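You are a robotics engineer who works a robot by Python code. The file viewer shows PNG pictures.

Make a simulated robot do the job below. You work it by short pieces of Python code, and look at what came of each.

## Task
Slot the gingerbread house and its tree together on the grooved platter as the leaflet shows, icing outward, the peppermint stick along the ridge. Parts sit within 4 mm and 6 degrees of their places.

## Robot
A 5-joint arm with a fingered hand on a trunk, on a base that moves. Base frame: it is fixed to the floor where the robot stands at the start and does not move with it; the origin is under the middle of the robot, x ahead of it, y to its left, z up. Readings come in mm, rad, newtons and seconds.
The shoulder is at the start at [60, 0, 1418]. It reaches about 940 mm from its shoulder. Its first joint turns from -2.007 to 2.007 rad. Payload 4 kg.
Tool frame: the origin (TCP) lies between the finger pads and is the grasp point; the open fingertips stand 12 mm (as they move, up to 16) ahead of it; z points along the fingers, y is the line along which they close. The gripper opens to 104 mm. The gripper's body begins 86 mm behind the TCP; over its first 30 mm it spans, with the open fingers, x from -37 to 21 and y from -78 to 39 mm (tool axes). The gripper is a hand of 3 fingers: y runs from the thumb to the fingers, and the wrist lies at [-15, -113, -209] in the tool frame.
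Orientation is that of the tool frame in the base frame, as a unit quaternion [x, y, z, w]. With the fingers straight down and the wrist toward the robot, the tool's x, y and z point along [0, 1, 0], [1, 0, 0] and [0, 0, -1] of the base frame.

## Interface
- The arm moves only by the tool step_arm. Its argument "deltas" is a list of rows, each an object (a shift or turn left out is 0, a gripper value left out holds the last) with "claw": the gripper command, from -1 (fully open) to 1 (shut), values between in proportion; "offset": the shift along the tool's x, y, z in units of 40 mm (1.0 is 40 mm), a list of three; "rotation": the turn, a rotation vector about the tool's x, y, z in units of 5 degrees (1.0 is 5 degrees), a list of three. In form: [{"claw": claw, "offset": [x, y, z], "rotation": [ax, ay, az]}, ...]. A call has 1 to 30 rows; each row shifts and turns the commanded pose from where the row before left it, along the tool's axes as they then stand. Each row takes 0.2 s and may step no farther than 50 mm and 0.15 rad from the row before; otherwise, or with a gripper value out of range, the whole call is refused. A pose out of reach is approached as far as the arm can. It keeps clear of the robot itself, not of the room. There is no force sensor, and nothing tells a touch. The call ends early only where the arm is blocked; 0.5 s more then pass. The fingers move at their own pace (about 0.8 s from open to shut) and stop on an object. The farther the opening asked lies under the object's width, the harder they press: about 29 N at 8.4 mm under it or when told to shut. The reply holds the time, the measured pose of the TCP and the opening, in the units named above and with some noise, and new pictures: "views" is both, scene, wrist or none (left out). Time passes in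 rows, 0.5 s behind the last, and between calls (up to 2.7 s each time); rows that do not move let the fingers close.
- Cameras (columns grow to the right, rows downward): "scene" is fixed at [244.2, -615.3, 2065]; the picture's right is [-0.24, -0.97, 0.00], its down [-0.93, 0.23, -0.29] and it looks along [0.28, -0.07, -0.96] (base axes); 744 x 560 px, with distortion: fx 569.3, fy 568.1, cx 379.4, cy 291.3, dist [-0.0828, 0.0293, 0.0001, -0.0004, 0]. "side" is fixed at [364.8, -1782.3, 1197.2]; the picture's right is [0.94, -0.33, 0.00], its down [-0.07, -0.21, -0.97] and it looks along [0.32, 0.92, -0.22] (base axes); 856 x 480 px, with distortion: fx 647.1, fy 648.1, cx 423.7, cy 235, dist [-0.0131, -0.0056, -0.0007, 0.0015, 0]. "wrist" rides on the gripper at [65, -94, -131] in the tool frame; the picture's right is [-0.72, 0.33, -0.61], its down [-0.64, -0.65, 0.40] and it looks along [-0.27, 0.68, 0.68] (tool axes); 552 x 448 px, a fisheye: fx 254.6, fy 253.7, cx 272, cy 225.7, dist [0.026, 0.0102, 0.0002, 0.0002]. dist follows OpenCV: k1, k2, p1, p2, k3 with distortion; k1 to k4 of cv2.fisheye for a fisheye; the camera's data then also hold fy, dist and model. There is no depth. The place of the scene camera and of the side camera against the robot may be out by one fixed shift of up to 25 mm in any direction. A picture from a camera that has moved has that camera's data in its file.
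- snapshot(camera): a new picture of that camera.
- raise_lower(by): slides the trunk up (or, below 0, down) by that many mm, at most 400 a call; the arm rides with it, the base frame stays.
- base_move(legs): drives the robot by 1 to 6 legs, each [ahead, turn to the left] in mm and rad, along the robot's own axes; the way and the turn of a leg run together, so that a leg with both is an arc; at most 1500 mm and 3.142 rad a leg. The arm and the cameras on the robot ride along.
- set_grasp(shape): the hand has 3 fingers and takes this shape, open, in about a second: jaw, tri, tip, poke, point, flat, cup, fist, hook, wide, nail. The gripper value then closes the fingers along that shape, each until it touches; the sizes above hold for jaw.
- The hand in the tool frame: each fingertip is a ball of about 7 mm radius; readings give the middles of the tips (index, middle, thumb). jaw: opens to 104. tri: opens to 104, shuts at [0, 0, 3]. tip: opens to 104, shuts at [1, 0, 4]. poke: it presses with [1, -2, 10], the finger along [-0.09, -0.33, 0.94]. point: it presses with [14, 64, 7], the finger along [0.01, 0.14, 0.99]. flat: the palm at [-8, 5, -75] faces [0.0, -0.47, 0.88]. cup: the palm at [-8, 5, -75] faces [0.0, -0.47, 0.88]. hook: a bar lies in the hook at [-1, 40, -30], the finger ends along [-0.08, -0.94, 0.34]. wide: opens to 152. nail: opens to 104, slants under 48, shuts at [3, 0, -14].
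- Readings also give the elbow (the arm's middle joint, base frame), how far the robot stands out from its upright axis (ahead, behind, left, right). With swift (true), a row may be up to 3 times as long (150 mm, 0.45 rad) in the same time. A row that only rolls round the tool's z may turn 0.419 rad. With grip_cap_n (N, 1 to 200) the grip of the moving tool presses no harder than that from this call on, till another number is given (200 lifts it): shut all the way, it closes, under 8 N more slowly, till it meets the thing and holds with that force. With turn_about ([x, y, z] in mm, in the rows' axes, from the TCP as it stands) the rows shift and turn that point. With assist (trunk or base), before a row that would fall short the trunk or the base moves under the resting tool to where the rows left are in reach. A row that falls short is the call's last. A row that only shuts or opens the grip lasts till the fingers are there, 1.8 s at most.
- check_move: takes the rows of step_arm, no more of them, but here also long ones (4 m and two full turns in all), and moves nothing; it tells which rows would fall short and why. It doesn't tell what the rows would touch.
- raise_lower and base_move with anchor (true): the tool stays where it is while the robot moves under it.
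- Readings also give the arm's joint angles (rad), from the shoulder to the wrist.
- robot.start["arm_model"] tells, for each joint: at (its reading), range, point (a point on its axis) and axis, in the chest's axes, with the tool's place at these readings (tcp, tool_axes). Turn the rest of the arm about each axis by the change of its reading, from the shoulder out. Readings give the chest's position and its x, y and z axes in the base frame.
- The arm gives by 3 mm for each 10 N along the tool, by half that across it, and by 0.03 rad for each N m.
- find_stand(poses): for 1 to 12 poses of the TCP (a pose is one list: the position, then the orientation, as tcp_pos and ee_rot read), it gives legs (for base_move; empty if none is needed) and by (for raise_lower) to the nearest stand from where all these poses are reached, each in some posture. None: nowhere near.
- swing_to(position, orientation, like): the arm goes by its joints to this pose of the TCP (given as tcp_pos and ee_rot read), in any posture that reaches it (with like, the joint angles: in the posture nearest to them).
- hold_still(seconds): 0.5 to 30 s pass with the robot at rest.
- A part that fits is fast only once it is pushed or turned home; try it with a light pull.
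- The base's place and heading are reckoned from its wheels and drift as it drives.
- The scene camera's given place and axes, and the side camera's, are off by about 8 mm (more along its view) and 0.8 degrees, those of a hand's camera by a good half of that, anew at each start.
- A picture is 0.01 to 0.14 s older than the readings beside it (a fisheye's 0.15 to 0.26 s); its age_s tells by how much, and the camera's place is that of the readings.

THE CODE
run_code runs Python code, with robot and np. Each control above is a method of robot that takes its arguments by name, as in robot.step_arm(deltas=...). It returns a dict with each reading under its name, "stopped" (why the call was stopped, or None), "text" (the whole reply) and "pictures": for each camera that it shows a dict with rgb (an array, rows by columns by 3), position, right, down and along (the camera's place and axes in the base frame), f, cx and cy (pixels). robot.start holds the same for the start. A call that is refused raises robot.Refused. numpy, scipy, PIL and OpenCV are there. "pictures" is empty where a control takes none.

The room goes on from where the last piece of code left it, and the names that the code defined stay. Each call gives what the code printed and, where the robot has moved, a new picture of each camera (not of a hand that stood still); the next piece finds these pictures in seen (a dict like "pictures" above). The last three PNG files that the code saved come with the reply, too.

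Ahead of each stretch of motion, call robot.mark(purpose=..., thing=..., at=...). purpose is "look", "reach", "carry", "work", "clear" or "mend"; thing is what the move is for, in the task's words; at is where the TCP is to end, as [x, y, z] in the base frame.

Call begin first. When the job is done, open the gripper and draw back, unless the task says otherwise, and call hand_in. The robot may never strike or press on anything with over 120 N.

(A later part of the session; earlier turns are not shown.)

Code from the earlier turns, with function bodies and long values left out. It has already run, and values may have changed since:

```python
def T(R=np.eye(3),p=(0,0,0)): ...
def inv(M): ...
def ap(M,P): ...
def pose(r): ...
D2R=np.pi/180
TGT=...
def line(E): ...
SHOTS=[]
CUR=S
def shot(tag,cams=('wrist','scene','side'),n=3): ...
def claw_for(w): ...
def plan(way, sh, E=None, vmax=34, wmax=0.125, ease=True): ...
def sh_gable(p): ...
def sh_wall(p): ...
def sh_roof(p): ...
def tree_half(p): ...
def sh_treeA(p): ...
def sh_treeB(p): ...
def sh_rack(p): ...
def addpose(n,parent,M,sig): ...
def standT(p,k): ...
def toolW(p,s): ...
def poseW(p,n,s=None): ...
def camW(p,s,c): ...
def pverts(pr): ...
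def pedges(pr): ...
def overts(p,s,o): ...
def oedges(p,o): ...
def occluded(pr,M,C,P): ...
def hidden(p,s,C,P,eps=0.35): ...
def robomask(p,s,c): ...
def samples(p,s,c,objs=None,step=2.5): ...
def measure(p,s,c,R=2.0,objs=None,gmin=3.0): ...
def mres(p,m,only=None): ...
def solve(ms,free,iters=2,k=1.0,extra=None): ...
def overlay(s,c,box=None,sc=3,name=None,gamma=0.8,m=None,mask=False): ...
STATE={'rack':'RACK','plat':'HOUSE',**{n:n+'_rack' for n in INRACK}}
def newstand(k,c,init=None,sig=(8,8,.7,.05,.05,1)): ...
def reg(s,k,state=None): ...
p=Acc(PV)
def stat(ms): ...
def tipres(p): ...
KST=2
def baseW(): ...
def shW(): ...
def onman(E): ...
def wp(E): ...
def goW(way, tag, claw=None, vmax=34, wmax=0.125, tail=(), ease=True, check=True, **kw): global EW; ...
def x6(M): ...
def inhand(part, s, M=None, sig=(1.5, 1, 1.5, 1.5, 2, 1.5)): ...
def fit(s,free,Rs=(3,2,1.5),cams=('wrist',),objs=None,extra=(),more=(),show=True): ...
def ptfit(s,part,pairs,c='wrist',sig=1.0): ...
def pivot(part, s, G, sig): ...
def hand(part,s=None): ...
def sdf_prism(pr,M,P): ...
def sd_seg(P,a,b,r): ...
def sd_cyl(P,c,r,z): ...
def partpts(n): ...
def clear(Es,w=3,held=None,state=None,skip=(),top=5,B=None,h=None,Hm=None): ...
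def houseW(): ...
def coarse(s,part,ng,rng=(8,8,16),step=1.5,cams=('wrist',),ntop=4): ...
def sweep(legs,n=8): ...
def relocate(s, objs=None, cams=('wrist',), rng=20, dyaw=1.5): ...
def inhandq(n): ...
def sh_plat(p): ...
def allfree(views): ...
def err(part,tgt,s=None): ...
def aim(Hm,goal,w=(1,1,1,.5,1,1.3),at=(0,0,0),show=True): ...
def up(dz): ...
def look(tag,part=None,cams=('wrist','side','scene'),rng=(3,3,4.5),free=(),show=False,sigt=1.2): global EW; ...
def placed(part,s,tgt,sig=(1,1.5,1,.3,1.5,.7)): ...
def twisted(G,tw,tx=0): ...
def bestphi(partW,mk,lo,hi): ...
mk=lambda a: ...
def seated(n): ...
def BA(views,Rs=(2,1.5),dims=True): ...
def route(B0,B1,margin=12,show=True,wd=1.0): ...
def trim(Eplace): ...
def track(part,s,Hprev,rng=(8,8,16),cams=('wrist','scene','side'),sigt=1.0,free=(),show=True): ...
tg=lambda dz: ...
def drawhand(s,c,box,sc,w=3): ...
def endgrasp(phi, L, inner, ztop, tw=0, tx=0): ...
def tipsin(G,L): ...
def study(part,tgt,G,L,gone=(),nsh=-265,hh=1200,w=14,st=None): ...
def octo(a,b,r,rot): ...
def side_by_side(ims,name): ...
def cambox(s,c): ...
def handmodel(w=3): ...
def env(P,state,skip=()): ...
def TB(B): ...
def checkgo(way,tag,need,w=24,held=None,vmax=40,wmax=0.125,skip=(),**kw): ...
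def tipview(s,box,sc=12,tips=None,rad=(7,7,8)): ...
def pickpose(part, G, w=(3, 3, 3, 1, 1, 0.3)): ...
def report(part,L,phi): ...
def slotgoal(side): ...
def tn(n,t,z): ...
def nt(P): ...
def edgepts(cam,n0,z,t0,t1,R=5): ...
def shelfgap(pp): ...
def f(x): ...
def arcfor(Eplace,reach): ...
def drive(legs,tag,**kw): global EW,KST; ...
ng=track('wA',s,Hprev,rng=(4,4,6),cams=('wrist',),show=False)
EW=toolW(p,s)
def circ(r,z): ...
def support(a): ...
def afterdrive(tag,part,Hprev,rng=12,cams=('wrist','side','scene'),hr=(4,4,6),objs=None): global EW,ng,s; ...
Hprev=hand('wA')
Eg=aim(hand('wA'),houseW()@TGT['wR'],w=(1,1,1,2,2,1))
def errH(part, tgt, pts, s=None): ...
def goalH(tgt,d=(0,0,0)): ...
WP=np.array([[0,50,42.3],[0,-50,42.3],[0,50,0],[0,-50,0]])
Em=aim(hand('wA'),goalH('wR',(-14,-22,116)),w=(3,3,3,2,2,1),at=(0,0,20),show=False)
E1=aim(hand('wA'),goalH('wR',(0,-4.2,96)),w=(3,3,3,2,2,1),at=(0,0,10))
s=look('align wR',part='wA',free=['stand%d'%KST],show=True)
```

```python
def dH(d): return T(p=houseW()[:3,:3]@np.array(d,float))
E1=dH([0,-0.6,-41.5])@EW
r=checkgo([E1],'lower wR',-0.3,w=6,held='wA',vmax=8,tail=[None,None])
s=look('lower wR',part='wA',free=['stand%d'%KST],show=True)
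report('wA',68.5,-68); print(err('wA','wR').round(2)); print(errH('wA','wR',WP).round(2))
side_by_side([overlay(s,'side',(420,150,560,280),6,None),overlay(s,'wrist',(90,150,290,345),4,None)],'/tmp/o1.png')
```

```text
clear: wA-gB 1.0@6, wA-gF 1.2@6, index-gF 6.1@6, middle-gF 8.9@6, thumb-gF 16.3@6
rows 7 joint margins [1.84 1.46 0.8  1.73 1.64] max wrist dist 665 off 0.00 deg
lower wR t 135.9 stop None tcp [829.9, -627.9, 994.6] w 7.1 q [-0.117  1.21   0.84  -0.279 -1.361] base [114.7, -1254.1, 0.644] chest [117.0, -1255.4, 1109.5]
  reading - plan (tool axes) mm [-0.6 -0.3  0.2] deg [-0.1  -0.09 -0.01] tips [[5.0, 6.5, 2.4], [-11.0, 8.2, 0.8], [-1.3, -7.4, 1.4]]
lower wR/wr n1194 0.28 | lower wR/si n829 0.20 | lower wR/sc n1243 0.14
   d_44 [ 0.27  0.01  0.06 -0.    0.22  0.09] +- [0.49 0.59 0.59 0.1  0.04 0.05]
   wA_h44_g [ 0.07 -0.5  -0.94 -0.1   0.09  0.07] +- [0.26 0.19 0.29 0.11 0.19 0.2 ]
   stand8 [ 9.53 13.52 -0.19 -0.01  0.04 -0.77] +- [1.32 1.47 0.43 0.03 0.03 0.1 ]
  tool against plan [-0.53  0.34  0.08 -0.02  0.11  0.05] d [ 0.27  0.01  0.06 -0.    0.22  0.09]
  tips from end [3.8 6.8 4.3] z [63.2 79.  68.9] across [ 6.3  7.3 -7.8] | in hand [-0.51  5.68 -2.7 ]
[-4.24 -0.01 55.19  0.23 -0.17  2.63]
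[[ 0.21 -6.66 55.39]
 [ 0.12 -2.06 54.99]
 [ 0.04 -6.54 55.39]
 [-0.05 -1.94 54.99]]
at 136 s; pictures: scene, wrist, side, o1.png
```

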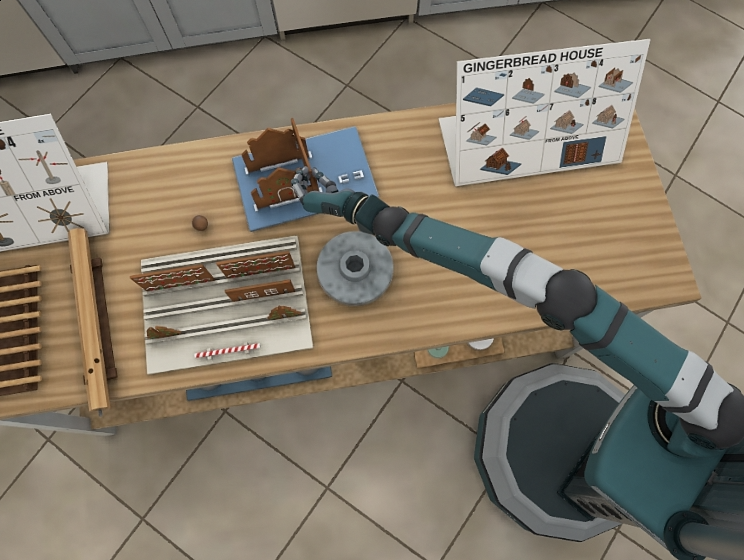

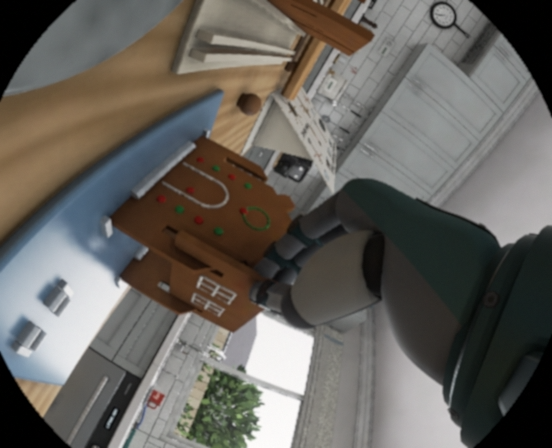

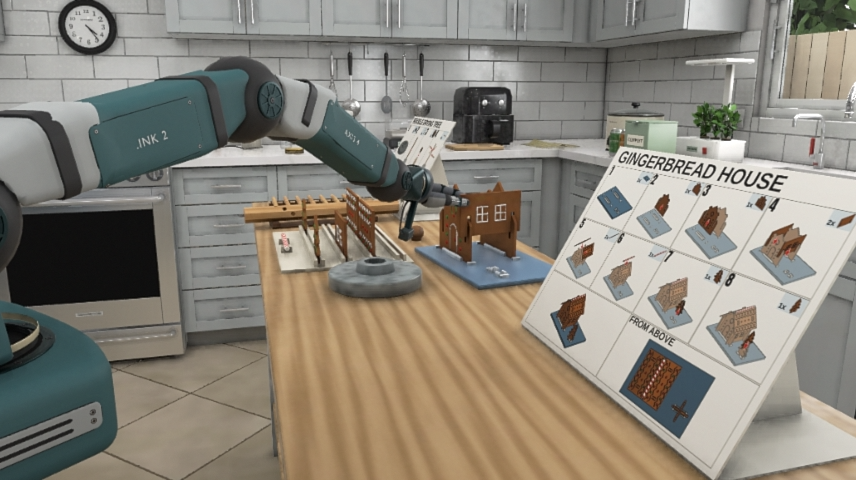

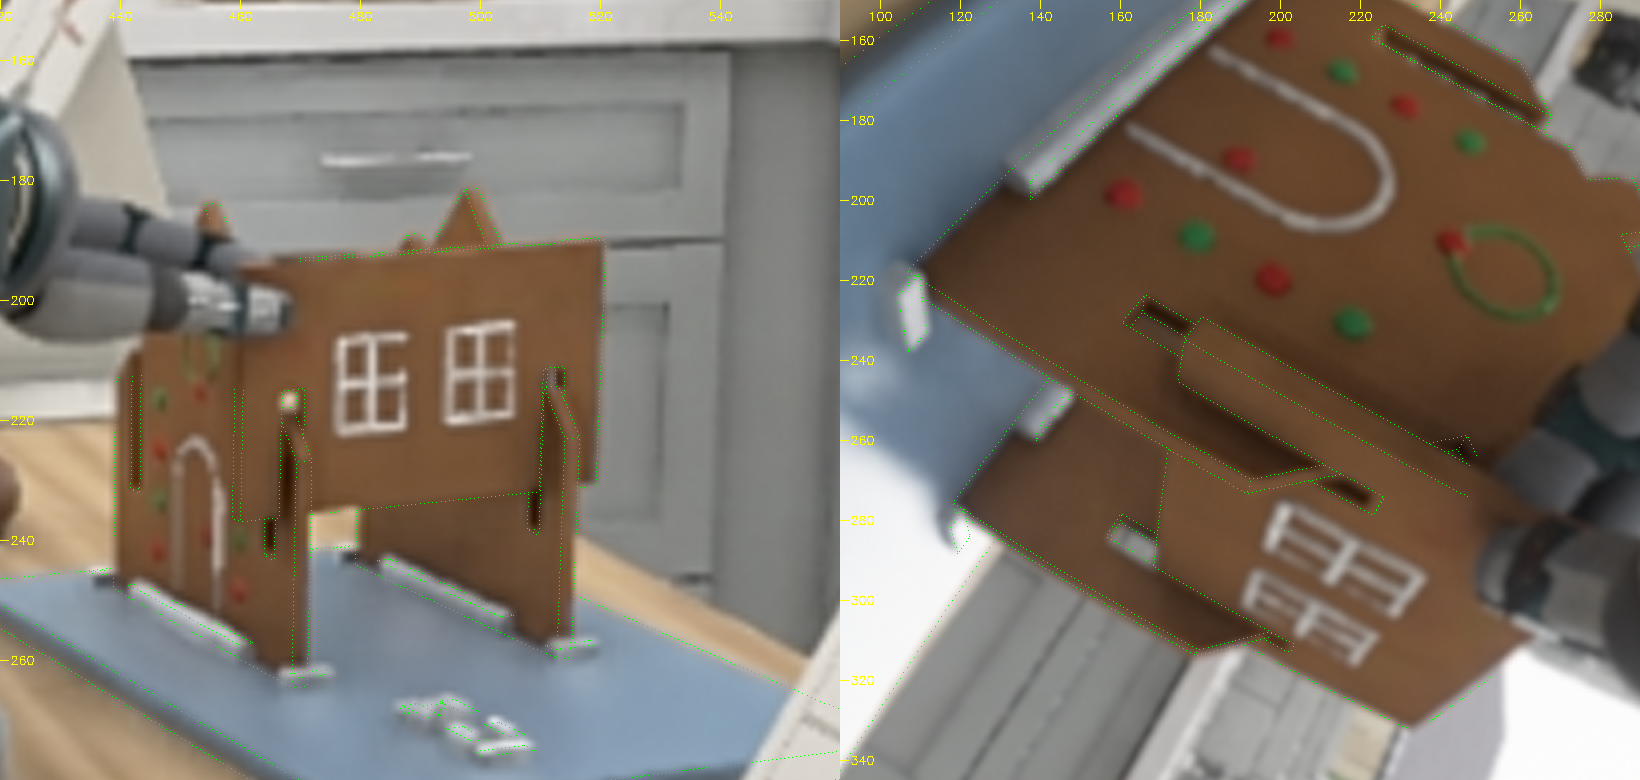

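```python
E1=dH([0,6.4,-1.5])@EW
r=goW([E1],'square wR',vmax=2.2,tail=[None,None],check=False)
def loosen(g,sig=(1.5,1.5,1.5,2,2,1)):
    # a fresh pose variable for a standing part that may have been nudged
    M=inv(houseW())@poseW(p,STATE[g]); n='%s_q%d'%(g,len(SHOTS)); addpose(n,'HOUSE',M,sig); return n
nB2=loosen('gB'); old=STATE['gB']; STATE['gB']=nB2
s=look('square wR',part='wA',free=['stand%d'%KST,nB2],show=True)
report('wA',68.5,-68); print(err('wA','wR').round(2)); print(errH('wA','wR',WP).round(2))
print('gB slot',(ap(inv(houseW())@poseW(p,STATE['gB']),[[0,55,90],[0,55,0],[0,-55,0]])).round(2))
side_by_side([overlay(s,'side',(420,150,560,280),6,None),overlay(s,'scene',(230,100,360,230),6,None)],'/tmp/o1.png')
```

```text
rows 4 joint margins [1.83 1.47 0.76 1.73 1.64] max wrist dist 669 off 0.00 deg
square wR t 137.2 stop None tcp [830.6, -621.9, 993.9] w 7.1 q [-0.122  1.229  0.806 -0.267 -1.365] base [114.7, -1254.1, 0.644] chest [117.0, -1255.4, 1109.5]
  reading - plan (tool axes) mm [-1.2 -1.1  0.9] deg [-0.11 -0.57 -0.26] tips [[5.0, 6.5, 2.4], [-11.0, 8.2, 0.8], [-1.3, -7.4, 1.4]]
square wR/wr n1171 0.28 | square wR/si n828 0.20 | square wR/sc n1238 0.15
   d_45 [0.28 0.03 0.03 0.01 0.37 0.16] +- [0.49 0.59 0.59 0.1  0.04 0.05]
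   wA_h45_g [-0.39  0.16 -0.07  2.68 -0.28  0.16] +- [0.34 0.22 0.31 0.14 0.23 0.27]
   stand8 [ 8.38 14.19 -0.19 -0.    0.05 -0.78] +- [1.33 1.47 0.43 0.03 0.03 0.1 ]
   gB_q45 [ 0.06  0.46  0.25  0.22 -0.02 -0.01] +- [0.46 0.34 0.36 0.3  0.28 0.23]
  tool against plan [-0.57 -0.85  0.56 -0.05 -0.1  -0.1 ] d [0.28 0.03 0.03 0.01 0.37 0.16]
  tips from end [3.4 6.4 4.6] z [62.8 78.7 68.4] across [ 6.3  7.2 -7.9] | in hand [ 2.16  5.46 -2.41]
[-1.42 -0.34 54.5   0.03  0.47  0.34]
[[ 0.35 -1.37 54.53]
 [ 0.35 -0.78 54.48]
 [ 0.33 -1.71 54.53]
 [ 0.33 -1.13 54.48]]
gB slot [[ 49.99 -54.35  90.46]
 [ 49.61 -54.69   0.46]
 [ 49.6   55.31   0.05]]
at 137 s; pictures: scene, wrist, side, o1.png
```

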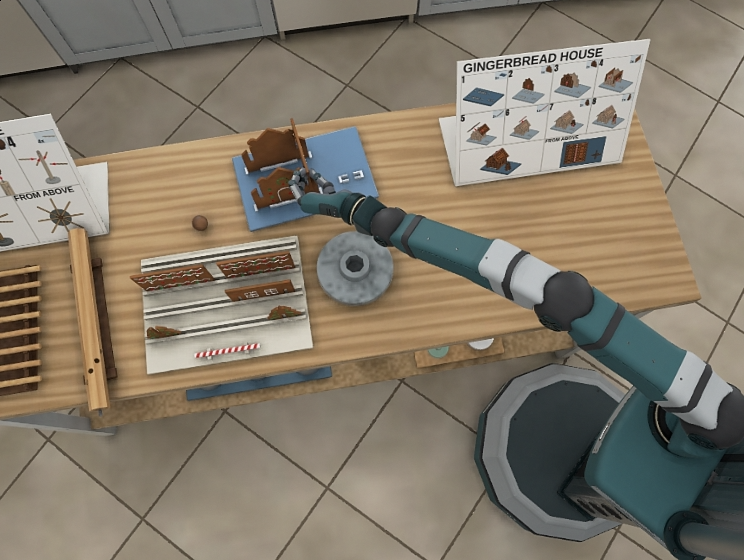

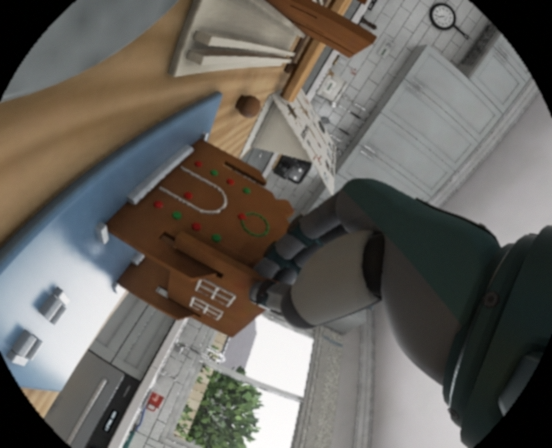

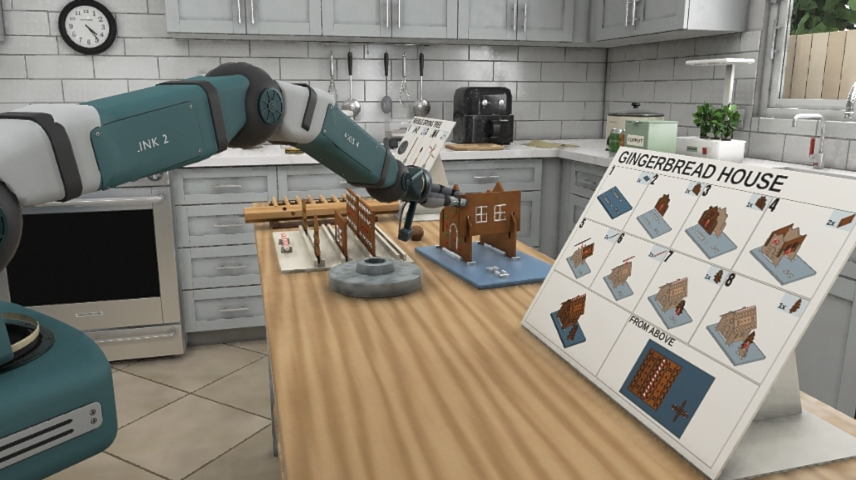

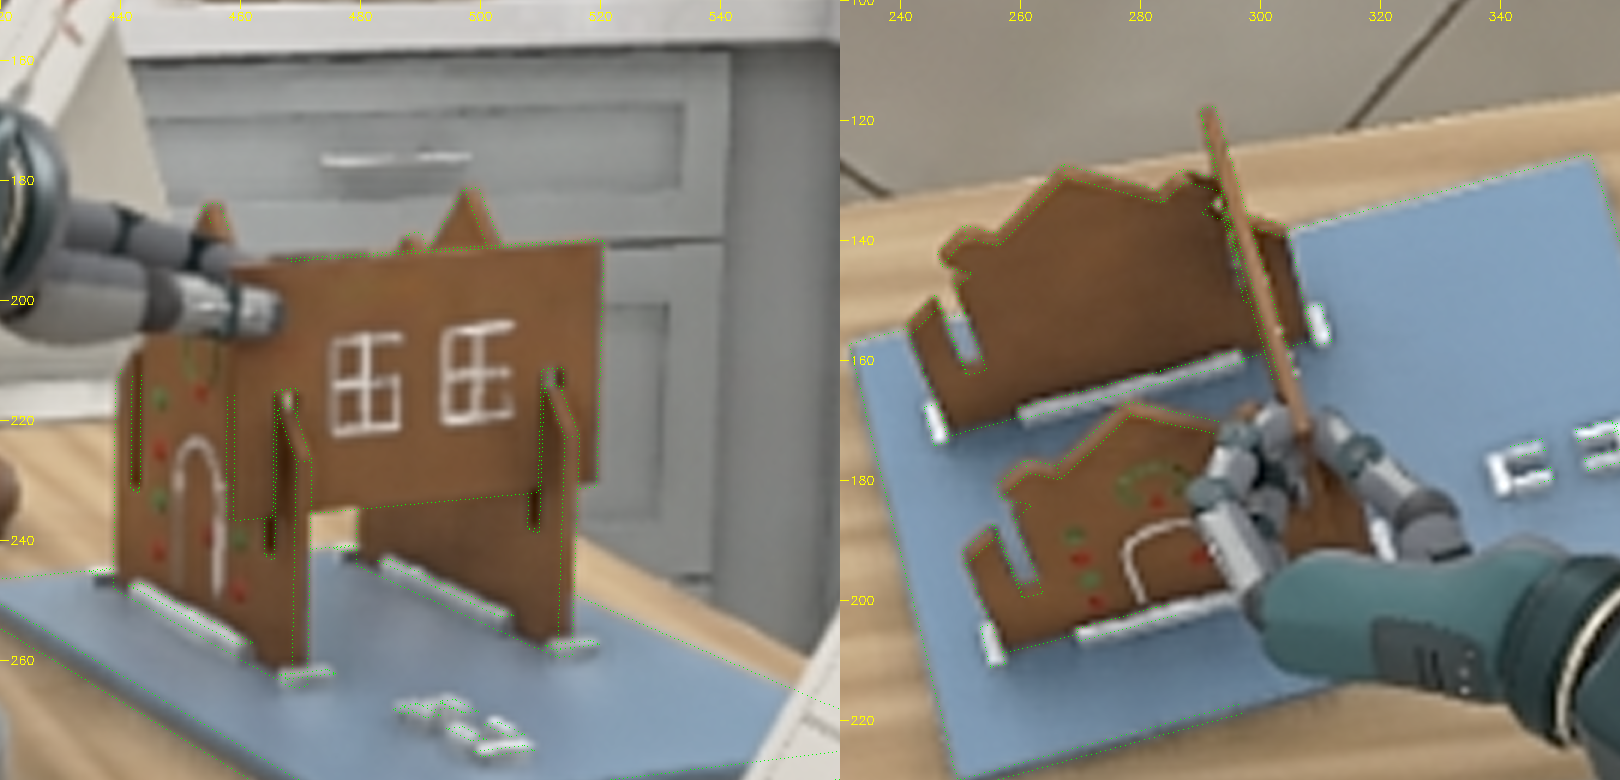

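```python
STATE['gB']=old
E1=dH([-0.2,1.1,-1.5])@EW
E2=dH([-0.2,1.1,-22])@EW
r=goW([E1,E2],'enter wR',vmax=4.5,tail=[None,None],check=False)
nB2=loosen('gB'); nF2=loosen('gF'); oldB,oldF=STATE['gB'],STATE['gF']; STATE['gB']=nB2; STATE['gF']=nF2
s=look('enter wR',part='wA',free=['stand%d'%KST,nB2,nF2],show=True)
report('wA',68.5,-68); print(err('wA','wR').round(2)); print(errH('wA','wR',WP).round(2))
side_by_side([overlay(s,'side',(420,150,560,280),6,None),overlay(s,'wrist',(90,150,290,345),4,None)],'/tmp/o1.png')
```

```text
rows 6 joint margins [1.83 1.42 0.73 1.73 1.64] max wrist dist 672 off 0.00 deg
enter wR t 138.9 stop None tcp [829.7, -621.7, 970.6] w 7.1 q [-0.124  1.274  0.784 -0.288 -1.365] base [114.7, -1254.1, 0.644] chest [117.1, -1255.4, 1109.5]
  reading - plan (tool axes) mm [ 0.8 -1.1  0. ] deg [-0.11 -0.21 -0.15] tips [[4.8, 7.3, 2.1], [-11.0, 8.2, 0.8], [-1.3, -7.4, 1.4]]
enter wR/wr n1200 0.30 | enter wR/si n770 0.21 | enter wR/sc n1261 0.15
   d_46 [ 0.22  0.02  0.03 -0.01  0.11  0.12] +- [0.49 0.59 0.59 0.1  0.04 0.05]
   wA_h46_g [-0.04  0.1  -0.04  0.45  0.45  0.13] +- [0.34 0.23 0.31 0.18 0.24 0.26]
   stand8 [ 8.88 13.58 -0.15 -0.    0.02 -0.72] +- [1.33 1.46 0.43 0.03 0.03 0.1 ]
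   gB_q46 [0.08 0.56 0.52 0.08 0.02 0.36] +- [0.61 0.37 0.36 0.31 0.32 0.29]
   gF_q46 [ 0.67 -0.22  0.11  0.08 -0.21  0.44] +- [0.36 0.3  0.26 0.21 0.19 0.12]
  tool against plan [ 0.06 -0.48  0.34 -0.09 -0.18 -0.06] d [ 0.22  0.02  0.03 -0.01  0.11  0.12]
  tips from end [3.2 6.3 4.7] z [63.1 78.7 68.4] across [ 7.   7.1 -8. ] | in hand [ 2.6   5.92 -2.27]
[-0.9   0.62 32.6   0.27  0.51  0.  ]
[[-0.43 -0.53 32.83]
 [-0.43 -0.53 32.36]
 [-0.63 -0.9  32.83]
 [-0.63 -0.9  32.36]]
at 139 s; pictures: scene, wrist, side, o1.png
```

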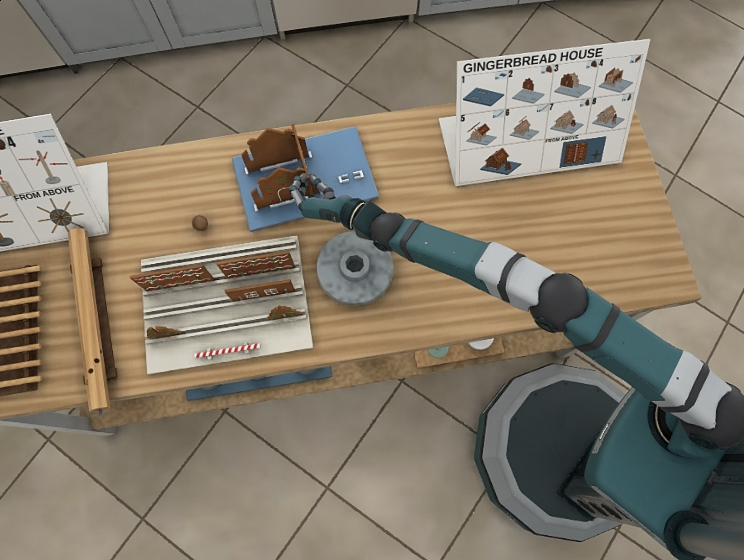

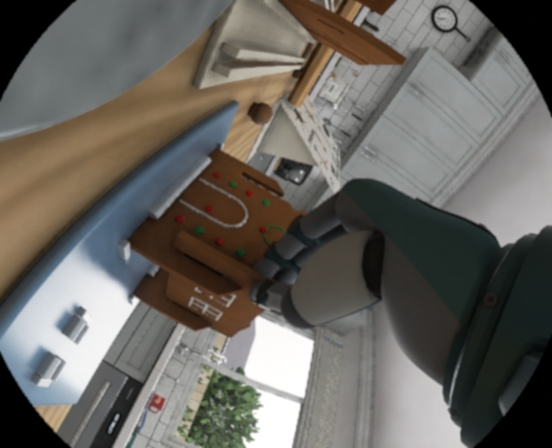

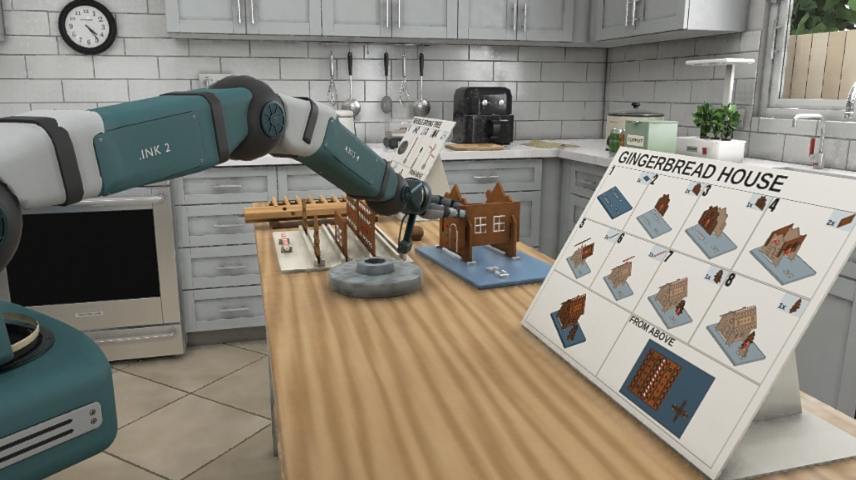

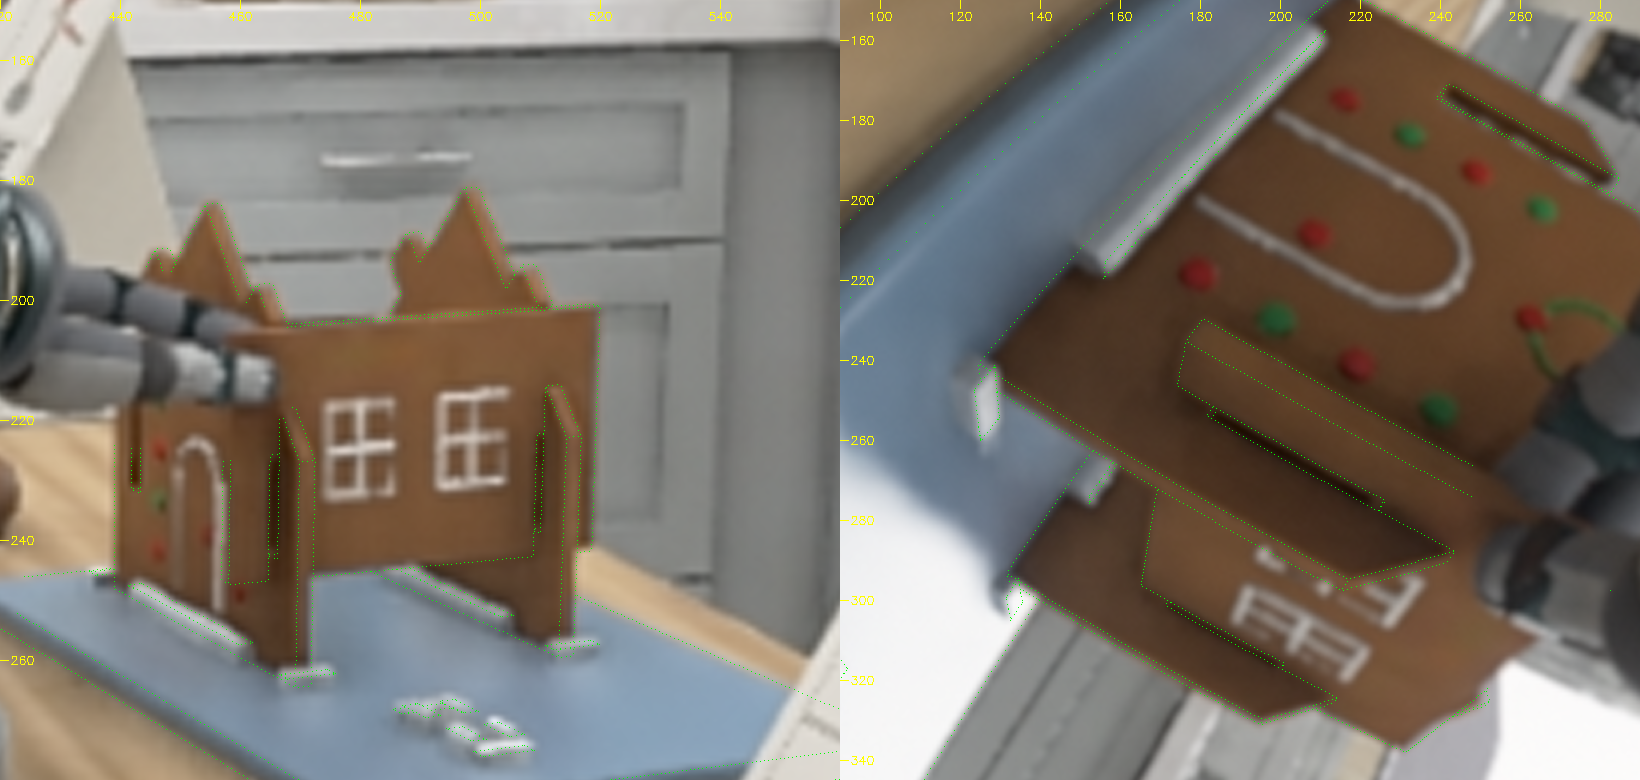

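```python
STATE['gB'],STATE['gF']=oldB,oldF
E1=dH([0.3,0.3,-32.4])@EW
r=checkgo([E1],'seat wR',1.0,w=6,held='wA',vmax=7,tail=[None,None],skip=('gF','gB','plat'))
nB2=loosen('gB'); nF2=loosen('gF'); STATE['gB']=nB2; STATE['gF']=nF2
s=look('seat wR',part='wA',free=['stand%d'%KST,nB2,nF2],show=True)
report('wA',68.5,-68); print(err('wA','wR').round(2)); print(errH('wA','wR',WP).round(2))
side_by_side([overlay(s,'side',(380,170,560,300),5,None),overlay(s,'wrist',(120,150,320,345),4,None)],'/tmp/o1.png')
```

```text
clear: cam-disc 3.5@5, wA-table 6.9@5, cam-table 33.5@5, thumb-disc 52.9@5, ring-disc 53.1@5
rows 6 joint margins [1.83 1.35 0.69 1.7  1.64] max wrist dist 676 off 0.00 deg
seat wR t 140.6 stop None tcp [829.5, -620.3, 940.1] w 7.1 q [-0.122  1.349  0.726 -0.309 -1.365] base [114.7, -1254.1, 0.644] chest [116.7, -1255.8, 1109.6]
  reading - plan (tool axes) mm [-0.9  0.6 -1.2] deg [-0.11 -0.26 -0.11] tips [[4.8, 7.3, 2.1], [-10.9, 7.3, 1.8], [-1.0, -7.0, 1.2]]
seat wR/wr n1188 0.21 | seat wR/si n596 0.22 | seat wR/sc n1259 0.15
   d_47 [ 0.06  0.01  0.02  0.01  0.23 -0.01] +- [0.49 0.59 0.59 0.1  0.04 0.04]
   wA_h47_g [ 0.23 -0.02  0.49 -0.44  0.03  0.15] +- [0.65 0.28 0.36 0.26 0.42 0.36]
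   stand8 [10.13 13.31 -0.04 -0.01  0.03 -0.68] +- [1.32 1.46 0.43 0.03 0.03 0.1 ]
   gB_q47 [-0.15  0.3   0.48 -0.04  0.05  0.54] +- [0.55 0.37 0.37 0.29 0.31 0.21]
   gF_q47 [ 0.61 -0.16  0.3  -0.   -0.02  0.42] +- [0.36 0.31 0.27 0.21 0.19 0.11]
  tool against plan [-1.08  0.29 -0.42 -0.08 -0.02 -0.07] d [ 0.06  0.01  0.02  0.01  0.23 -0.01]
  tips from end [2.9 6.9 3.9] z [63.4 78.6 68.6] across [ 6.9  6.3 -7.6] | in hand [ 2.15  5.95 -2.14]
[ 0.58 -0.98  0.97  0.26  0.31  0.43]
[[1.17 0.44 1.2 ]
 [1.17 1.18 0.74]
 [0.98 0.21 1.2 ]
 [0.98 0.95 0.74]]
at 141 s; pictures: scene, wrist, side, o1.png
```

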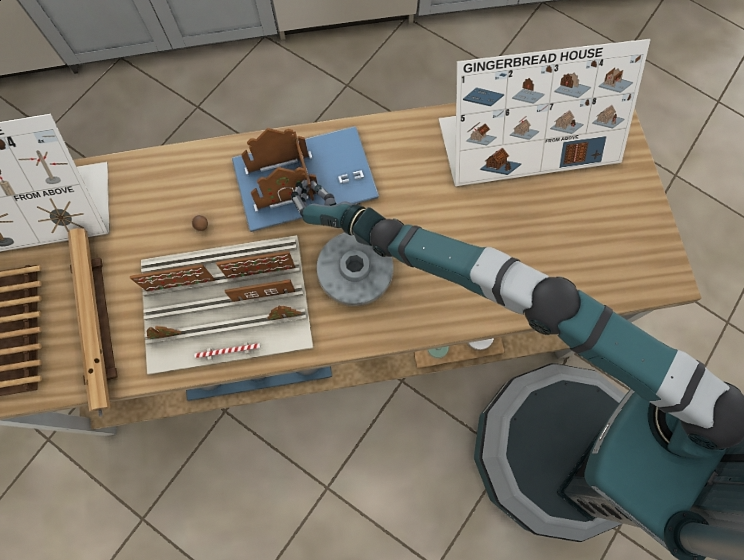

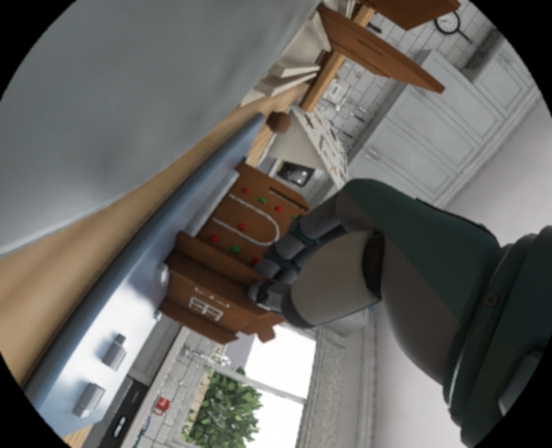

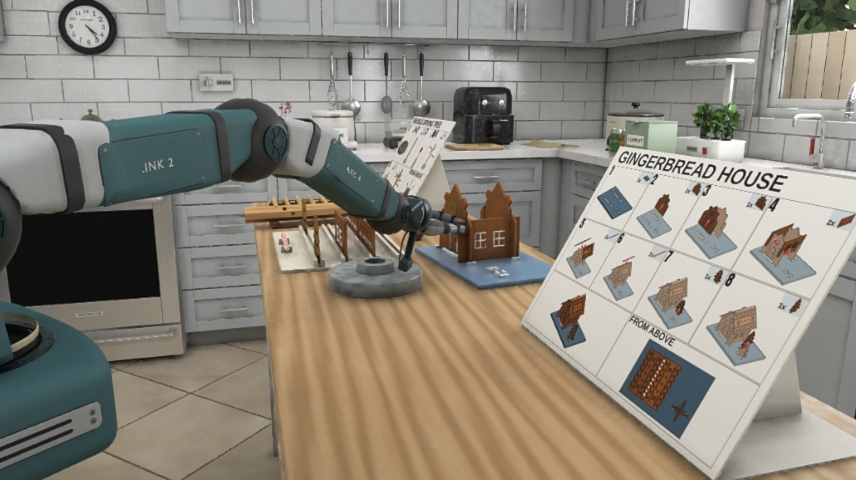

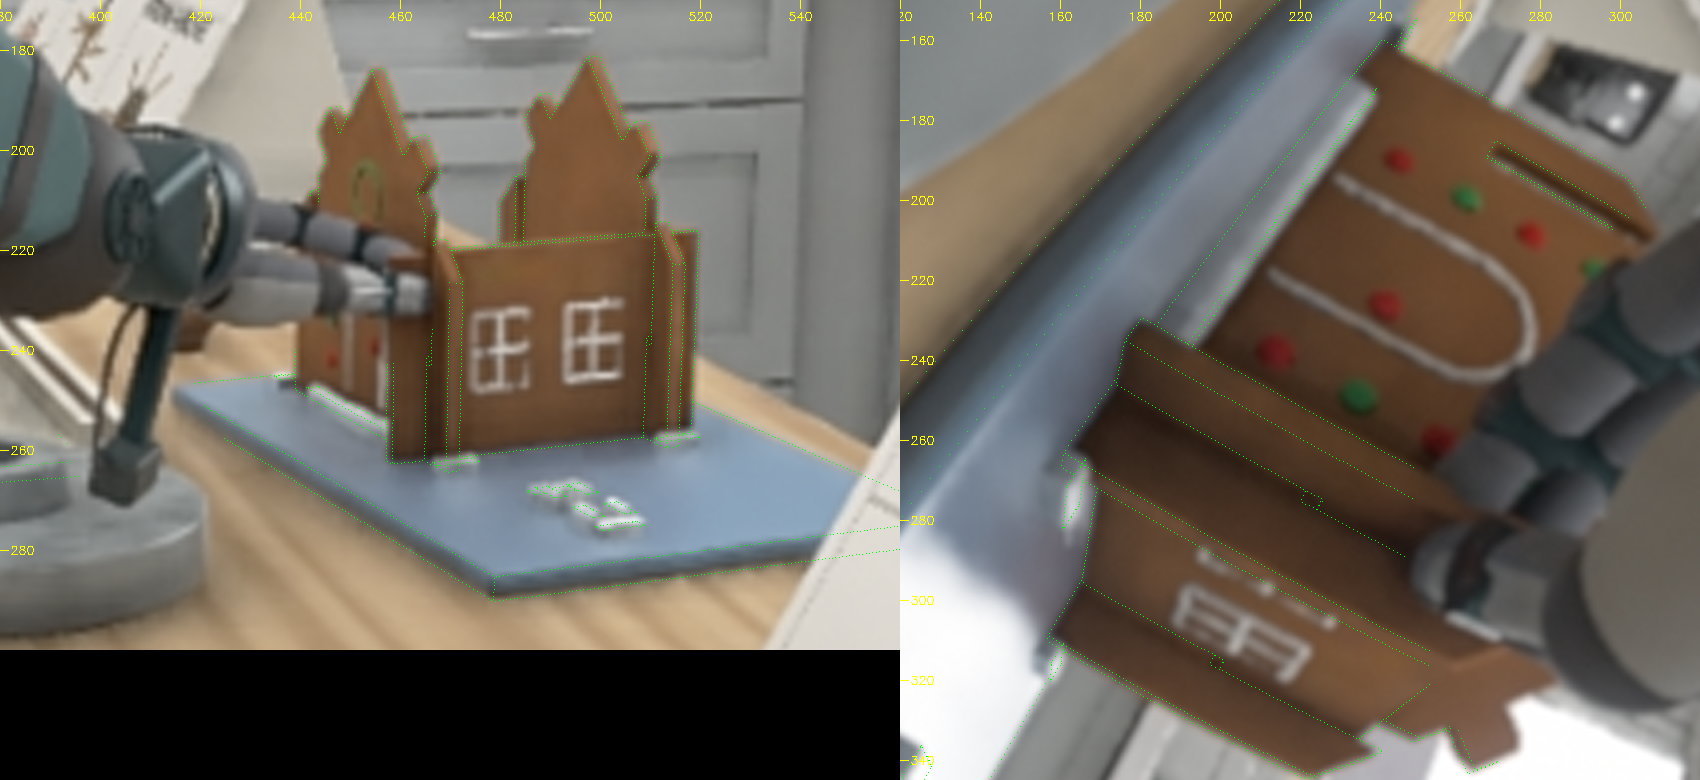

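```python
nW=placed('wA',s,'wR',sig=(1.5,1.5,1,.3,1.5,1)); STATE['gB'],STATE['gF']=nB2,nF2
Ea=dH([-14,0,7])@EW; Eb=dH([-38,-8,45])@EW
robot.mark(purpose='clear',thing='side wall',at=[float(a) for a in (inv(standT(p,KST))@Eb)[:3,3]])
Pp=plan([wp(Ea),wp(Eb)],shW(),onman(EW),14); B,h=baseW(); clear(Pp,w=14,B=B,h=h,skip=('wA',))
r=goW([],'open wR',tail=[claw_for(6),claw_for(10),claw_for(14),None])
r=goW([Ea,Eb],'back wR',vmax=14,tail=[None,None],check=False)
s=look('back wR',free=['stand%d'%KST,nW,nB2,nF2],show=True)
for a,t in(('gB','gB'),('gF','gF'),('wA','wR')): print(a,err(a,t).round(2))
side_by_side([overlay(s,'side',(380,170,560,300),5,None),overlay(s,'wrist',(70,130,300,345),4,None)],'/tmp/o1.png')
```

```text
clear: middle-gF 6.5@0, cam-disc 7.0@0, thumb-gF 9.2@0, index-gF 11.3@0, cam-table 37.0@0
open wR t 142.1 stop None tcp [829.3, -619.5, 939.7] w 13.5 q [-0.124  1.351  0.726 -0.309 -1.365] base [114.7, -1254.1, 0.644] chest [117.0, -1255.4, 1109.5]
  reading - plan (tool axes) mm [ 0.6  1.1 -0.8] deg [-0.09 -0.08 -0.12] tips [[5.1, 8.8, 2.6], [-12.1, 9.7, 1.7], [-0.1, -11.7, 1.0]]
rows 6 joint margins [1.81 1.38 0.74 1.6  1.64] max wrist dist 671 off 0.00 deg
back wR t 143.9 stop None tcp [791.5, -631.0, 984.1] w 14.6 q [-0.145  1.114  1.07  -0.415 -1.358] base [114.7, -1254.1, 0.644] chest [117.0, -1255.4, 1109.5]
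  reading - plan (tool axes) mm [ 1.3  0.3 -1.1] deg [-0.15  0.1  -0.03] tips [[5.3, 14.0, 3.8], [-11.0, 14.7, 3.5], [0.1, -14.9, 3.3]]
back wR/wr n1280 0.23 | back wR/si n759 0.21 | back wR/sc n1298 0.14
   d_48 [ 0.02  0.02  0.02 -0.01  0.08  0.02] +- [0.49 0.59 0.58 0.1  0.04 0.05]
   stand8 [10.61 13.47 -0.01 -0.    0.01 -0.7 ] +- [1.32 1.42 0.43 0.03 0.03 0.1 ]
   wA_p47 [ 0.52  1.14  0.54  0.03 -0.25 -0.19] +- [0.36 0.37 0.21 0.23 0.26 0.15]
   gB_q47 [ 0.35 -0.05  0.28 -0.16  0.07 -0.06] +- [0.48 0.34 0.25 0.24 0.27 0.2 ]
   gF_q47 [-0.28 -0.23  0.45 -0.08 -0.13 -0.24] +- [0.35 0.27 0.22 0.18 0.19 0.12]
  tool against plan [ 2.13  0.52 -0.61 -0.1   0.14 -0.02] d [ 0.02  0.02  0.02 -0.01  0.08  0.02]
gB [ 0.68 -0.82  0.28 -0.16 -0.15 -0.05]
gF [ 0.4   0.4   0.45 -0.08 -0.01 -0.72]
wA [ 0.52  1.14  0.54  0.03 -0.25 -0.19]
at 144 s; pictures: scene, wrist, side, o1.png
```

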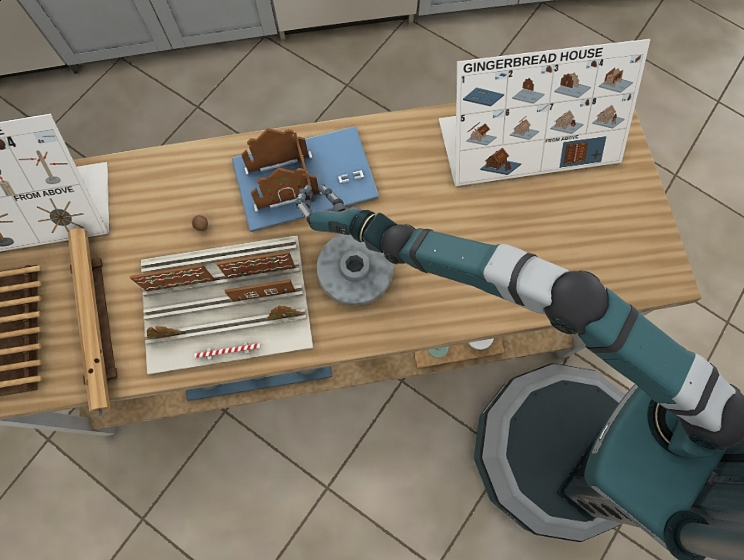

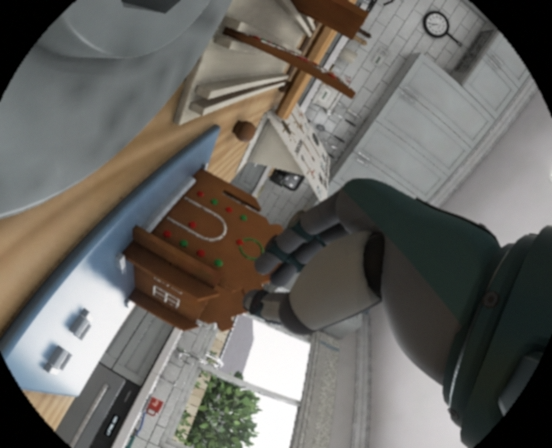

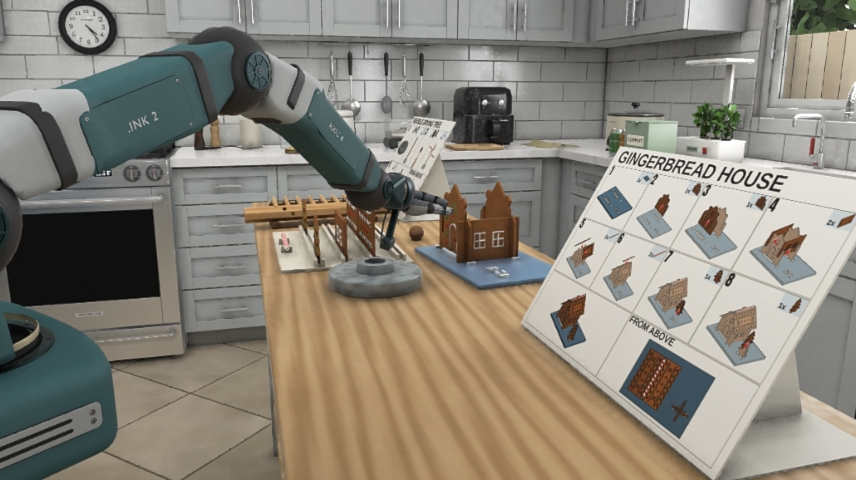

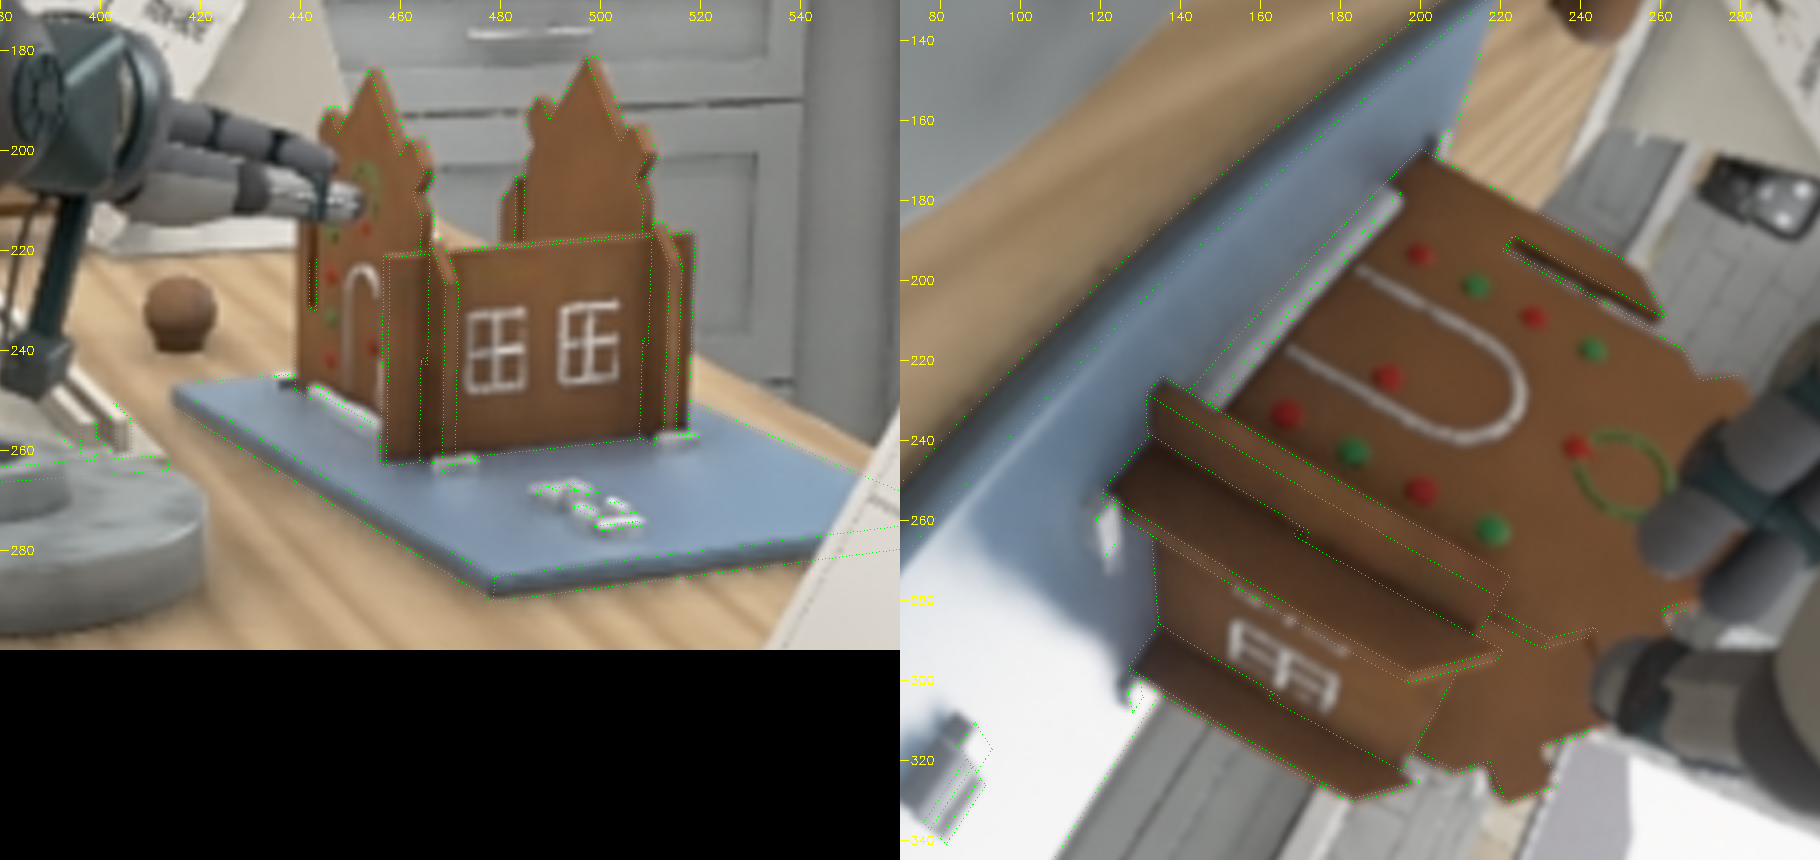

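```python
for k in ('wB_rack','rB_rack','rA_rack','tA_rack','tB_rack'):
    print(k,x6(inv(poseW(p,'wB_rack'))@poseW(p,k)).round(1))
print(x6(poseW(p,'wB_rack')).round(1))
for phi in (52,56,60,65,70,80):
    for tw,tx in ((0,0),(-5,0),(-5,5),(-5,-5),(-9,5),(-9,-5)):
        G=endgrasp(phi,68.5,10,81.5,tw,tx); E=poseW(p,'wB_rack')@G
        print(phi,tw,tx,tipsin(G,68.5),end=''); clear([E],w=12,skip=('wB',),top=3)
```

```text
wB_rack [0. 0. 0. 0. 0. 0.]
rB_rack [54.1 -0.2 -0.6 -0.   0.6  0. ]
rA_rack [ 53.7 179.6  -0.6  -0.    0.8   0. ]
tA_rack [-56.  219.4   0.6  -0.    0.8  -0.1]
tB_rack [-55.6 -40.2   0.6   0.    0.8   0.1]
[ 643.  -464.6  867.6   -0.    -0.7   -3.8]
52 0 0 from end [10.  -0.5  5.5] z [82. 68. 77.]  clear: index-rB 14.3@0, middle-rB 21.0@0, thumb-tB 29.1@0
52 -5 0 from end [10.  -0.4  6.3] z [82. 68. 78.]  clear: index-rB 14.2@0, middle-rB 22.4@0, thumb-tB 29.0@0
52 -5 5 from end [10.  -0.4  7.4] z [82. 68. 78.]  clear: index-rB 17.5@0, middle-rB 24.3@0, thumb-tB 26.3@0
52 -5 -5 from end [10.  -0.4  5.3] z [82. 68. 79.]  clear: index-rB 11.1@0, middle-rB 20.3@0, thumb-tB 31.8@0
52 -9 5 from end [10.  -0.3  8. ] z [82. 68. 78.]  clear: index-rB 17.5@0, middle-rB 25.4@0, thumb-tB 26.4@0
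52 -9 -5 from end [10.  -0.3  6. ] z [82. 68. 80.]  clear: index-rB 11.3@0, middle-rB 21.6@0, thumb-tB 31.9@0
56 0 0 from end [10.   0.5  5.8] z [82. 67. 77.]  clear: index-rB 15.0@0, middle-rB 20.9@0, thumb-tB 28.8@0
56 -5 0 from end [10.   0.5  6.6] z [82. 67. 78.]  clear: index-rB 14.9@0, middle-rB 22.3@0, thumb-tB 28.9@0
56 -5 5 from end [10.   0.5  7.6] z [82. 67. 77.]  clear: index-rB 18.2@0, middle-rB 24.2@0, thumb-tB 26.2@0
56 -5 -5 from end [10.   0.5  5.5] z [82. 67. 79.]  clear: index-rB 11.7@0, middle-rB 20.2@0, thumb-tB 31.7@0
56 -9 5 from end [10.   0.6  8.3] z [82. 68. 78.]  clear: index-rB 18.3@0, middle-rB 25.3@0, thumb-tB 26.3@0
56 -9 -5 from end [10.   0.6  6.1] z [82. 68. 80.]  clear: index-rB 12.0@0, middle-rB 21.5@0, thumb-tB 31.8@0
60 0 0 from end [10.   1.5  6.1] z [82. 67. 77.]  clear: index-rB 15.7@0, middle-rB 20.8@0, thumb-tB 28.5@0
60 -5 0 from end [10.   1.5  6.8] z [82. 67. 78.]  clear: index-rB 15.6@0, middle-rB 22.2@0, thumb-tB 28.7@0
60 -5 5 from end [10.   1.5  7.9] z [82. 67. 77.]  clear: index-rB 18.9@0, middle-rB 24.0@0, thumb-tB 26.0@0
60 -5 -5 from end [10.   1.5  5.7] z [82. 67. 79.]  clear: index-rB 12.4@0, middle-rB 20.0@0, thumb-tB 31.5@0
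60 -9 5 from end [10.   1.6  8.5] z [82. 67. 78.]  clear: index-rB 19.0@0, middle-rB 25.1@0, thumb-tB 26.3@0
60 -9 -5 from end [10.   1.6  6.2] z [82. 67. 80.]  clear: index-rB 12.6@0, middle-rB 21.3@0, thumb-tB 31.7@0
65 0 0 from end [10.   2.8  6.6] z [82. 66. 76.]  clear: index-rB 16.5@0, middle-rB 20.6@0, thumb-tB 28.1@0
65 -5 0 from end [10.   2.8  7.1] z [82. 66. 78.]  clear: index-rB 16.4@0, middle-rB 21.9@0, thumb-tB 28.4@0
65 -5 5 from end [10.   2.8  8.3] z [82. 66. 77.]  clear: index-rB 19.8@0, middle-rB 23.8@0, thumb-tB 25.7@0
65 -5 -5 from end [10.   2.8  5.9] z [82. 66. 78.]  clear: index-rB 13.1@0, middle-rB 19.7@0, thumb-tB 31.1@0
65 -9 5 from end [10.   2.9  8.8] z [82. 66. 78.]  clear: index-rB 19.6@0, middle-rB 24.9@0, thumb-tB 26.1@0
65 -9 -5 from end [10.   2.9  6.4] z [82. 66. 79.]  clear: index-rB 13.3@0, middle-rB 20.9@0, thumb-tB 31.5@0
70 0 0 from end [10.   4.2  7. ] z [82. 66. 76.]  clear: index-rB 17.3@0, middle-rB 20.3@0, thumb-tB 27.5@0
70 -5 0 from end [10.   4.2  7.5] z [82. 66. 77.]  clear: index-rB 17.1@0, middle-rB 21.5@0, thumb-tB 28.0@0
70 -5 5 from end [10.   4.2  8.7] z [82. 66. 77.]  clear: index-rB 20.1@0, middle-rB 23.5@0, thumb-tB 25.4@0
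70 -5 -5 from end [10.   4.2  6.2] z [82. 66. 78.]  clear: index-rB 13.8@0, middle-rB 19.4@0, thumb-tB 30.7@0
70 -9 5 from end [10.   4.3  9.1] z [82. 66. 78.]  clear: index-rB 19.9@0, middle-rB 24.6@0, thumb-tB 25.9@0
70 -9 -5 from end [10.   4.3  6.6] z [82. 66. 79.]  clear: index-rB 13.9@0, middle-rB 20.5@0, thumb-tB 31.1@0
80 0 0 from end [10.  7.  8.] z [82. 65. 76.]  clear: index-rB 18.4@0, middle-rB 19.5@0, palm-disc 24.1@0
80 -5 0 from end [10.   7.1  8.2] z [82. 65. 77.]  clear: index-rB 17.9@0, middle-rB 20.6@0, palm-disc 24.7@0
80 -5 5 from end [10.   7.1  9.5] z [82. 65. 77.]  clear: index-rB 20.4@0, middle-rB 22.8@0, thumb-tB 24.5@0
80 -5 -5 from end [10.   7.1  6.9] z [82. 65. 77.]  clear: index-rB 14.8@0, middle-rB 18.2@0, palm-disc 23.0@0
80 -9 5 from end [10.   7.1  9.7] z [82. 65. 78.]  clear: index-rB 20.1@0, middle-rB 23.9@0, thumb-tB 25.2@0
80 -9 -5 from end [10.   7.1  7.1] z [82. 65. 78.]  clear: index-rB 14.7@0, middle-rB 19.4@0, palm-disc 22.7@0
at 144 s; pictures: none, as the robot has not moved
```

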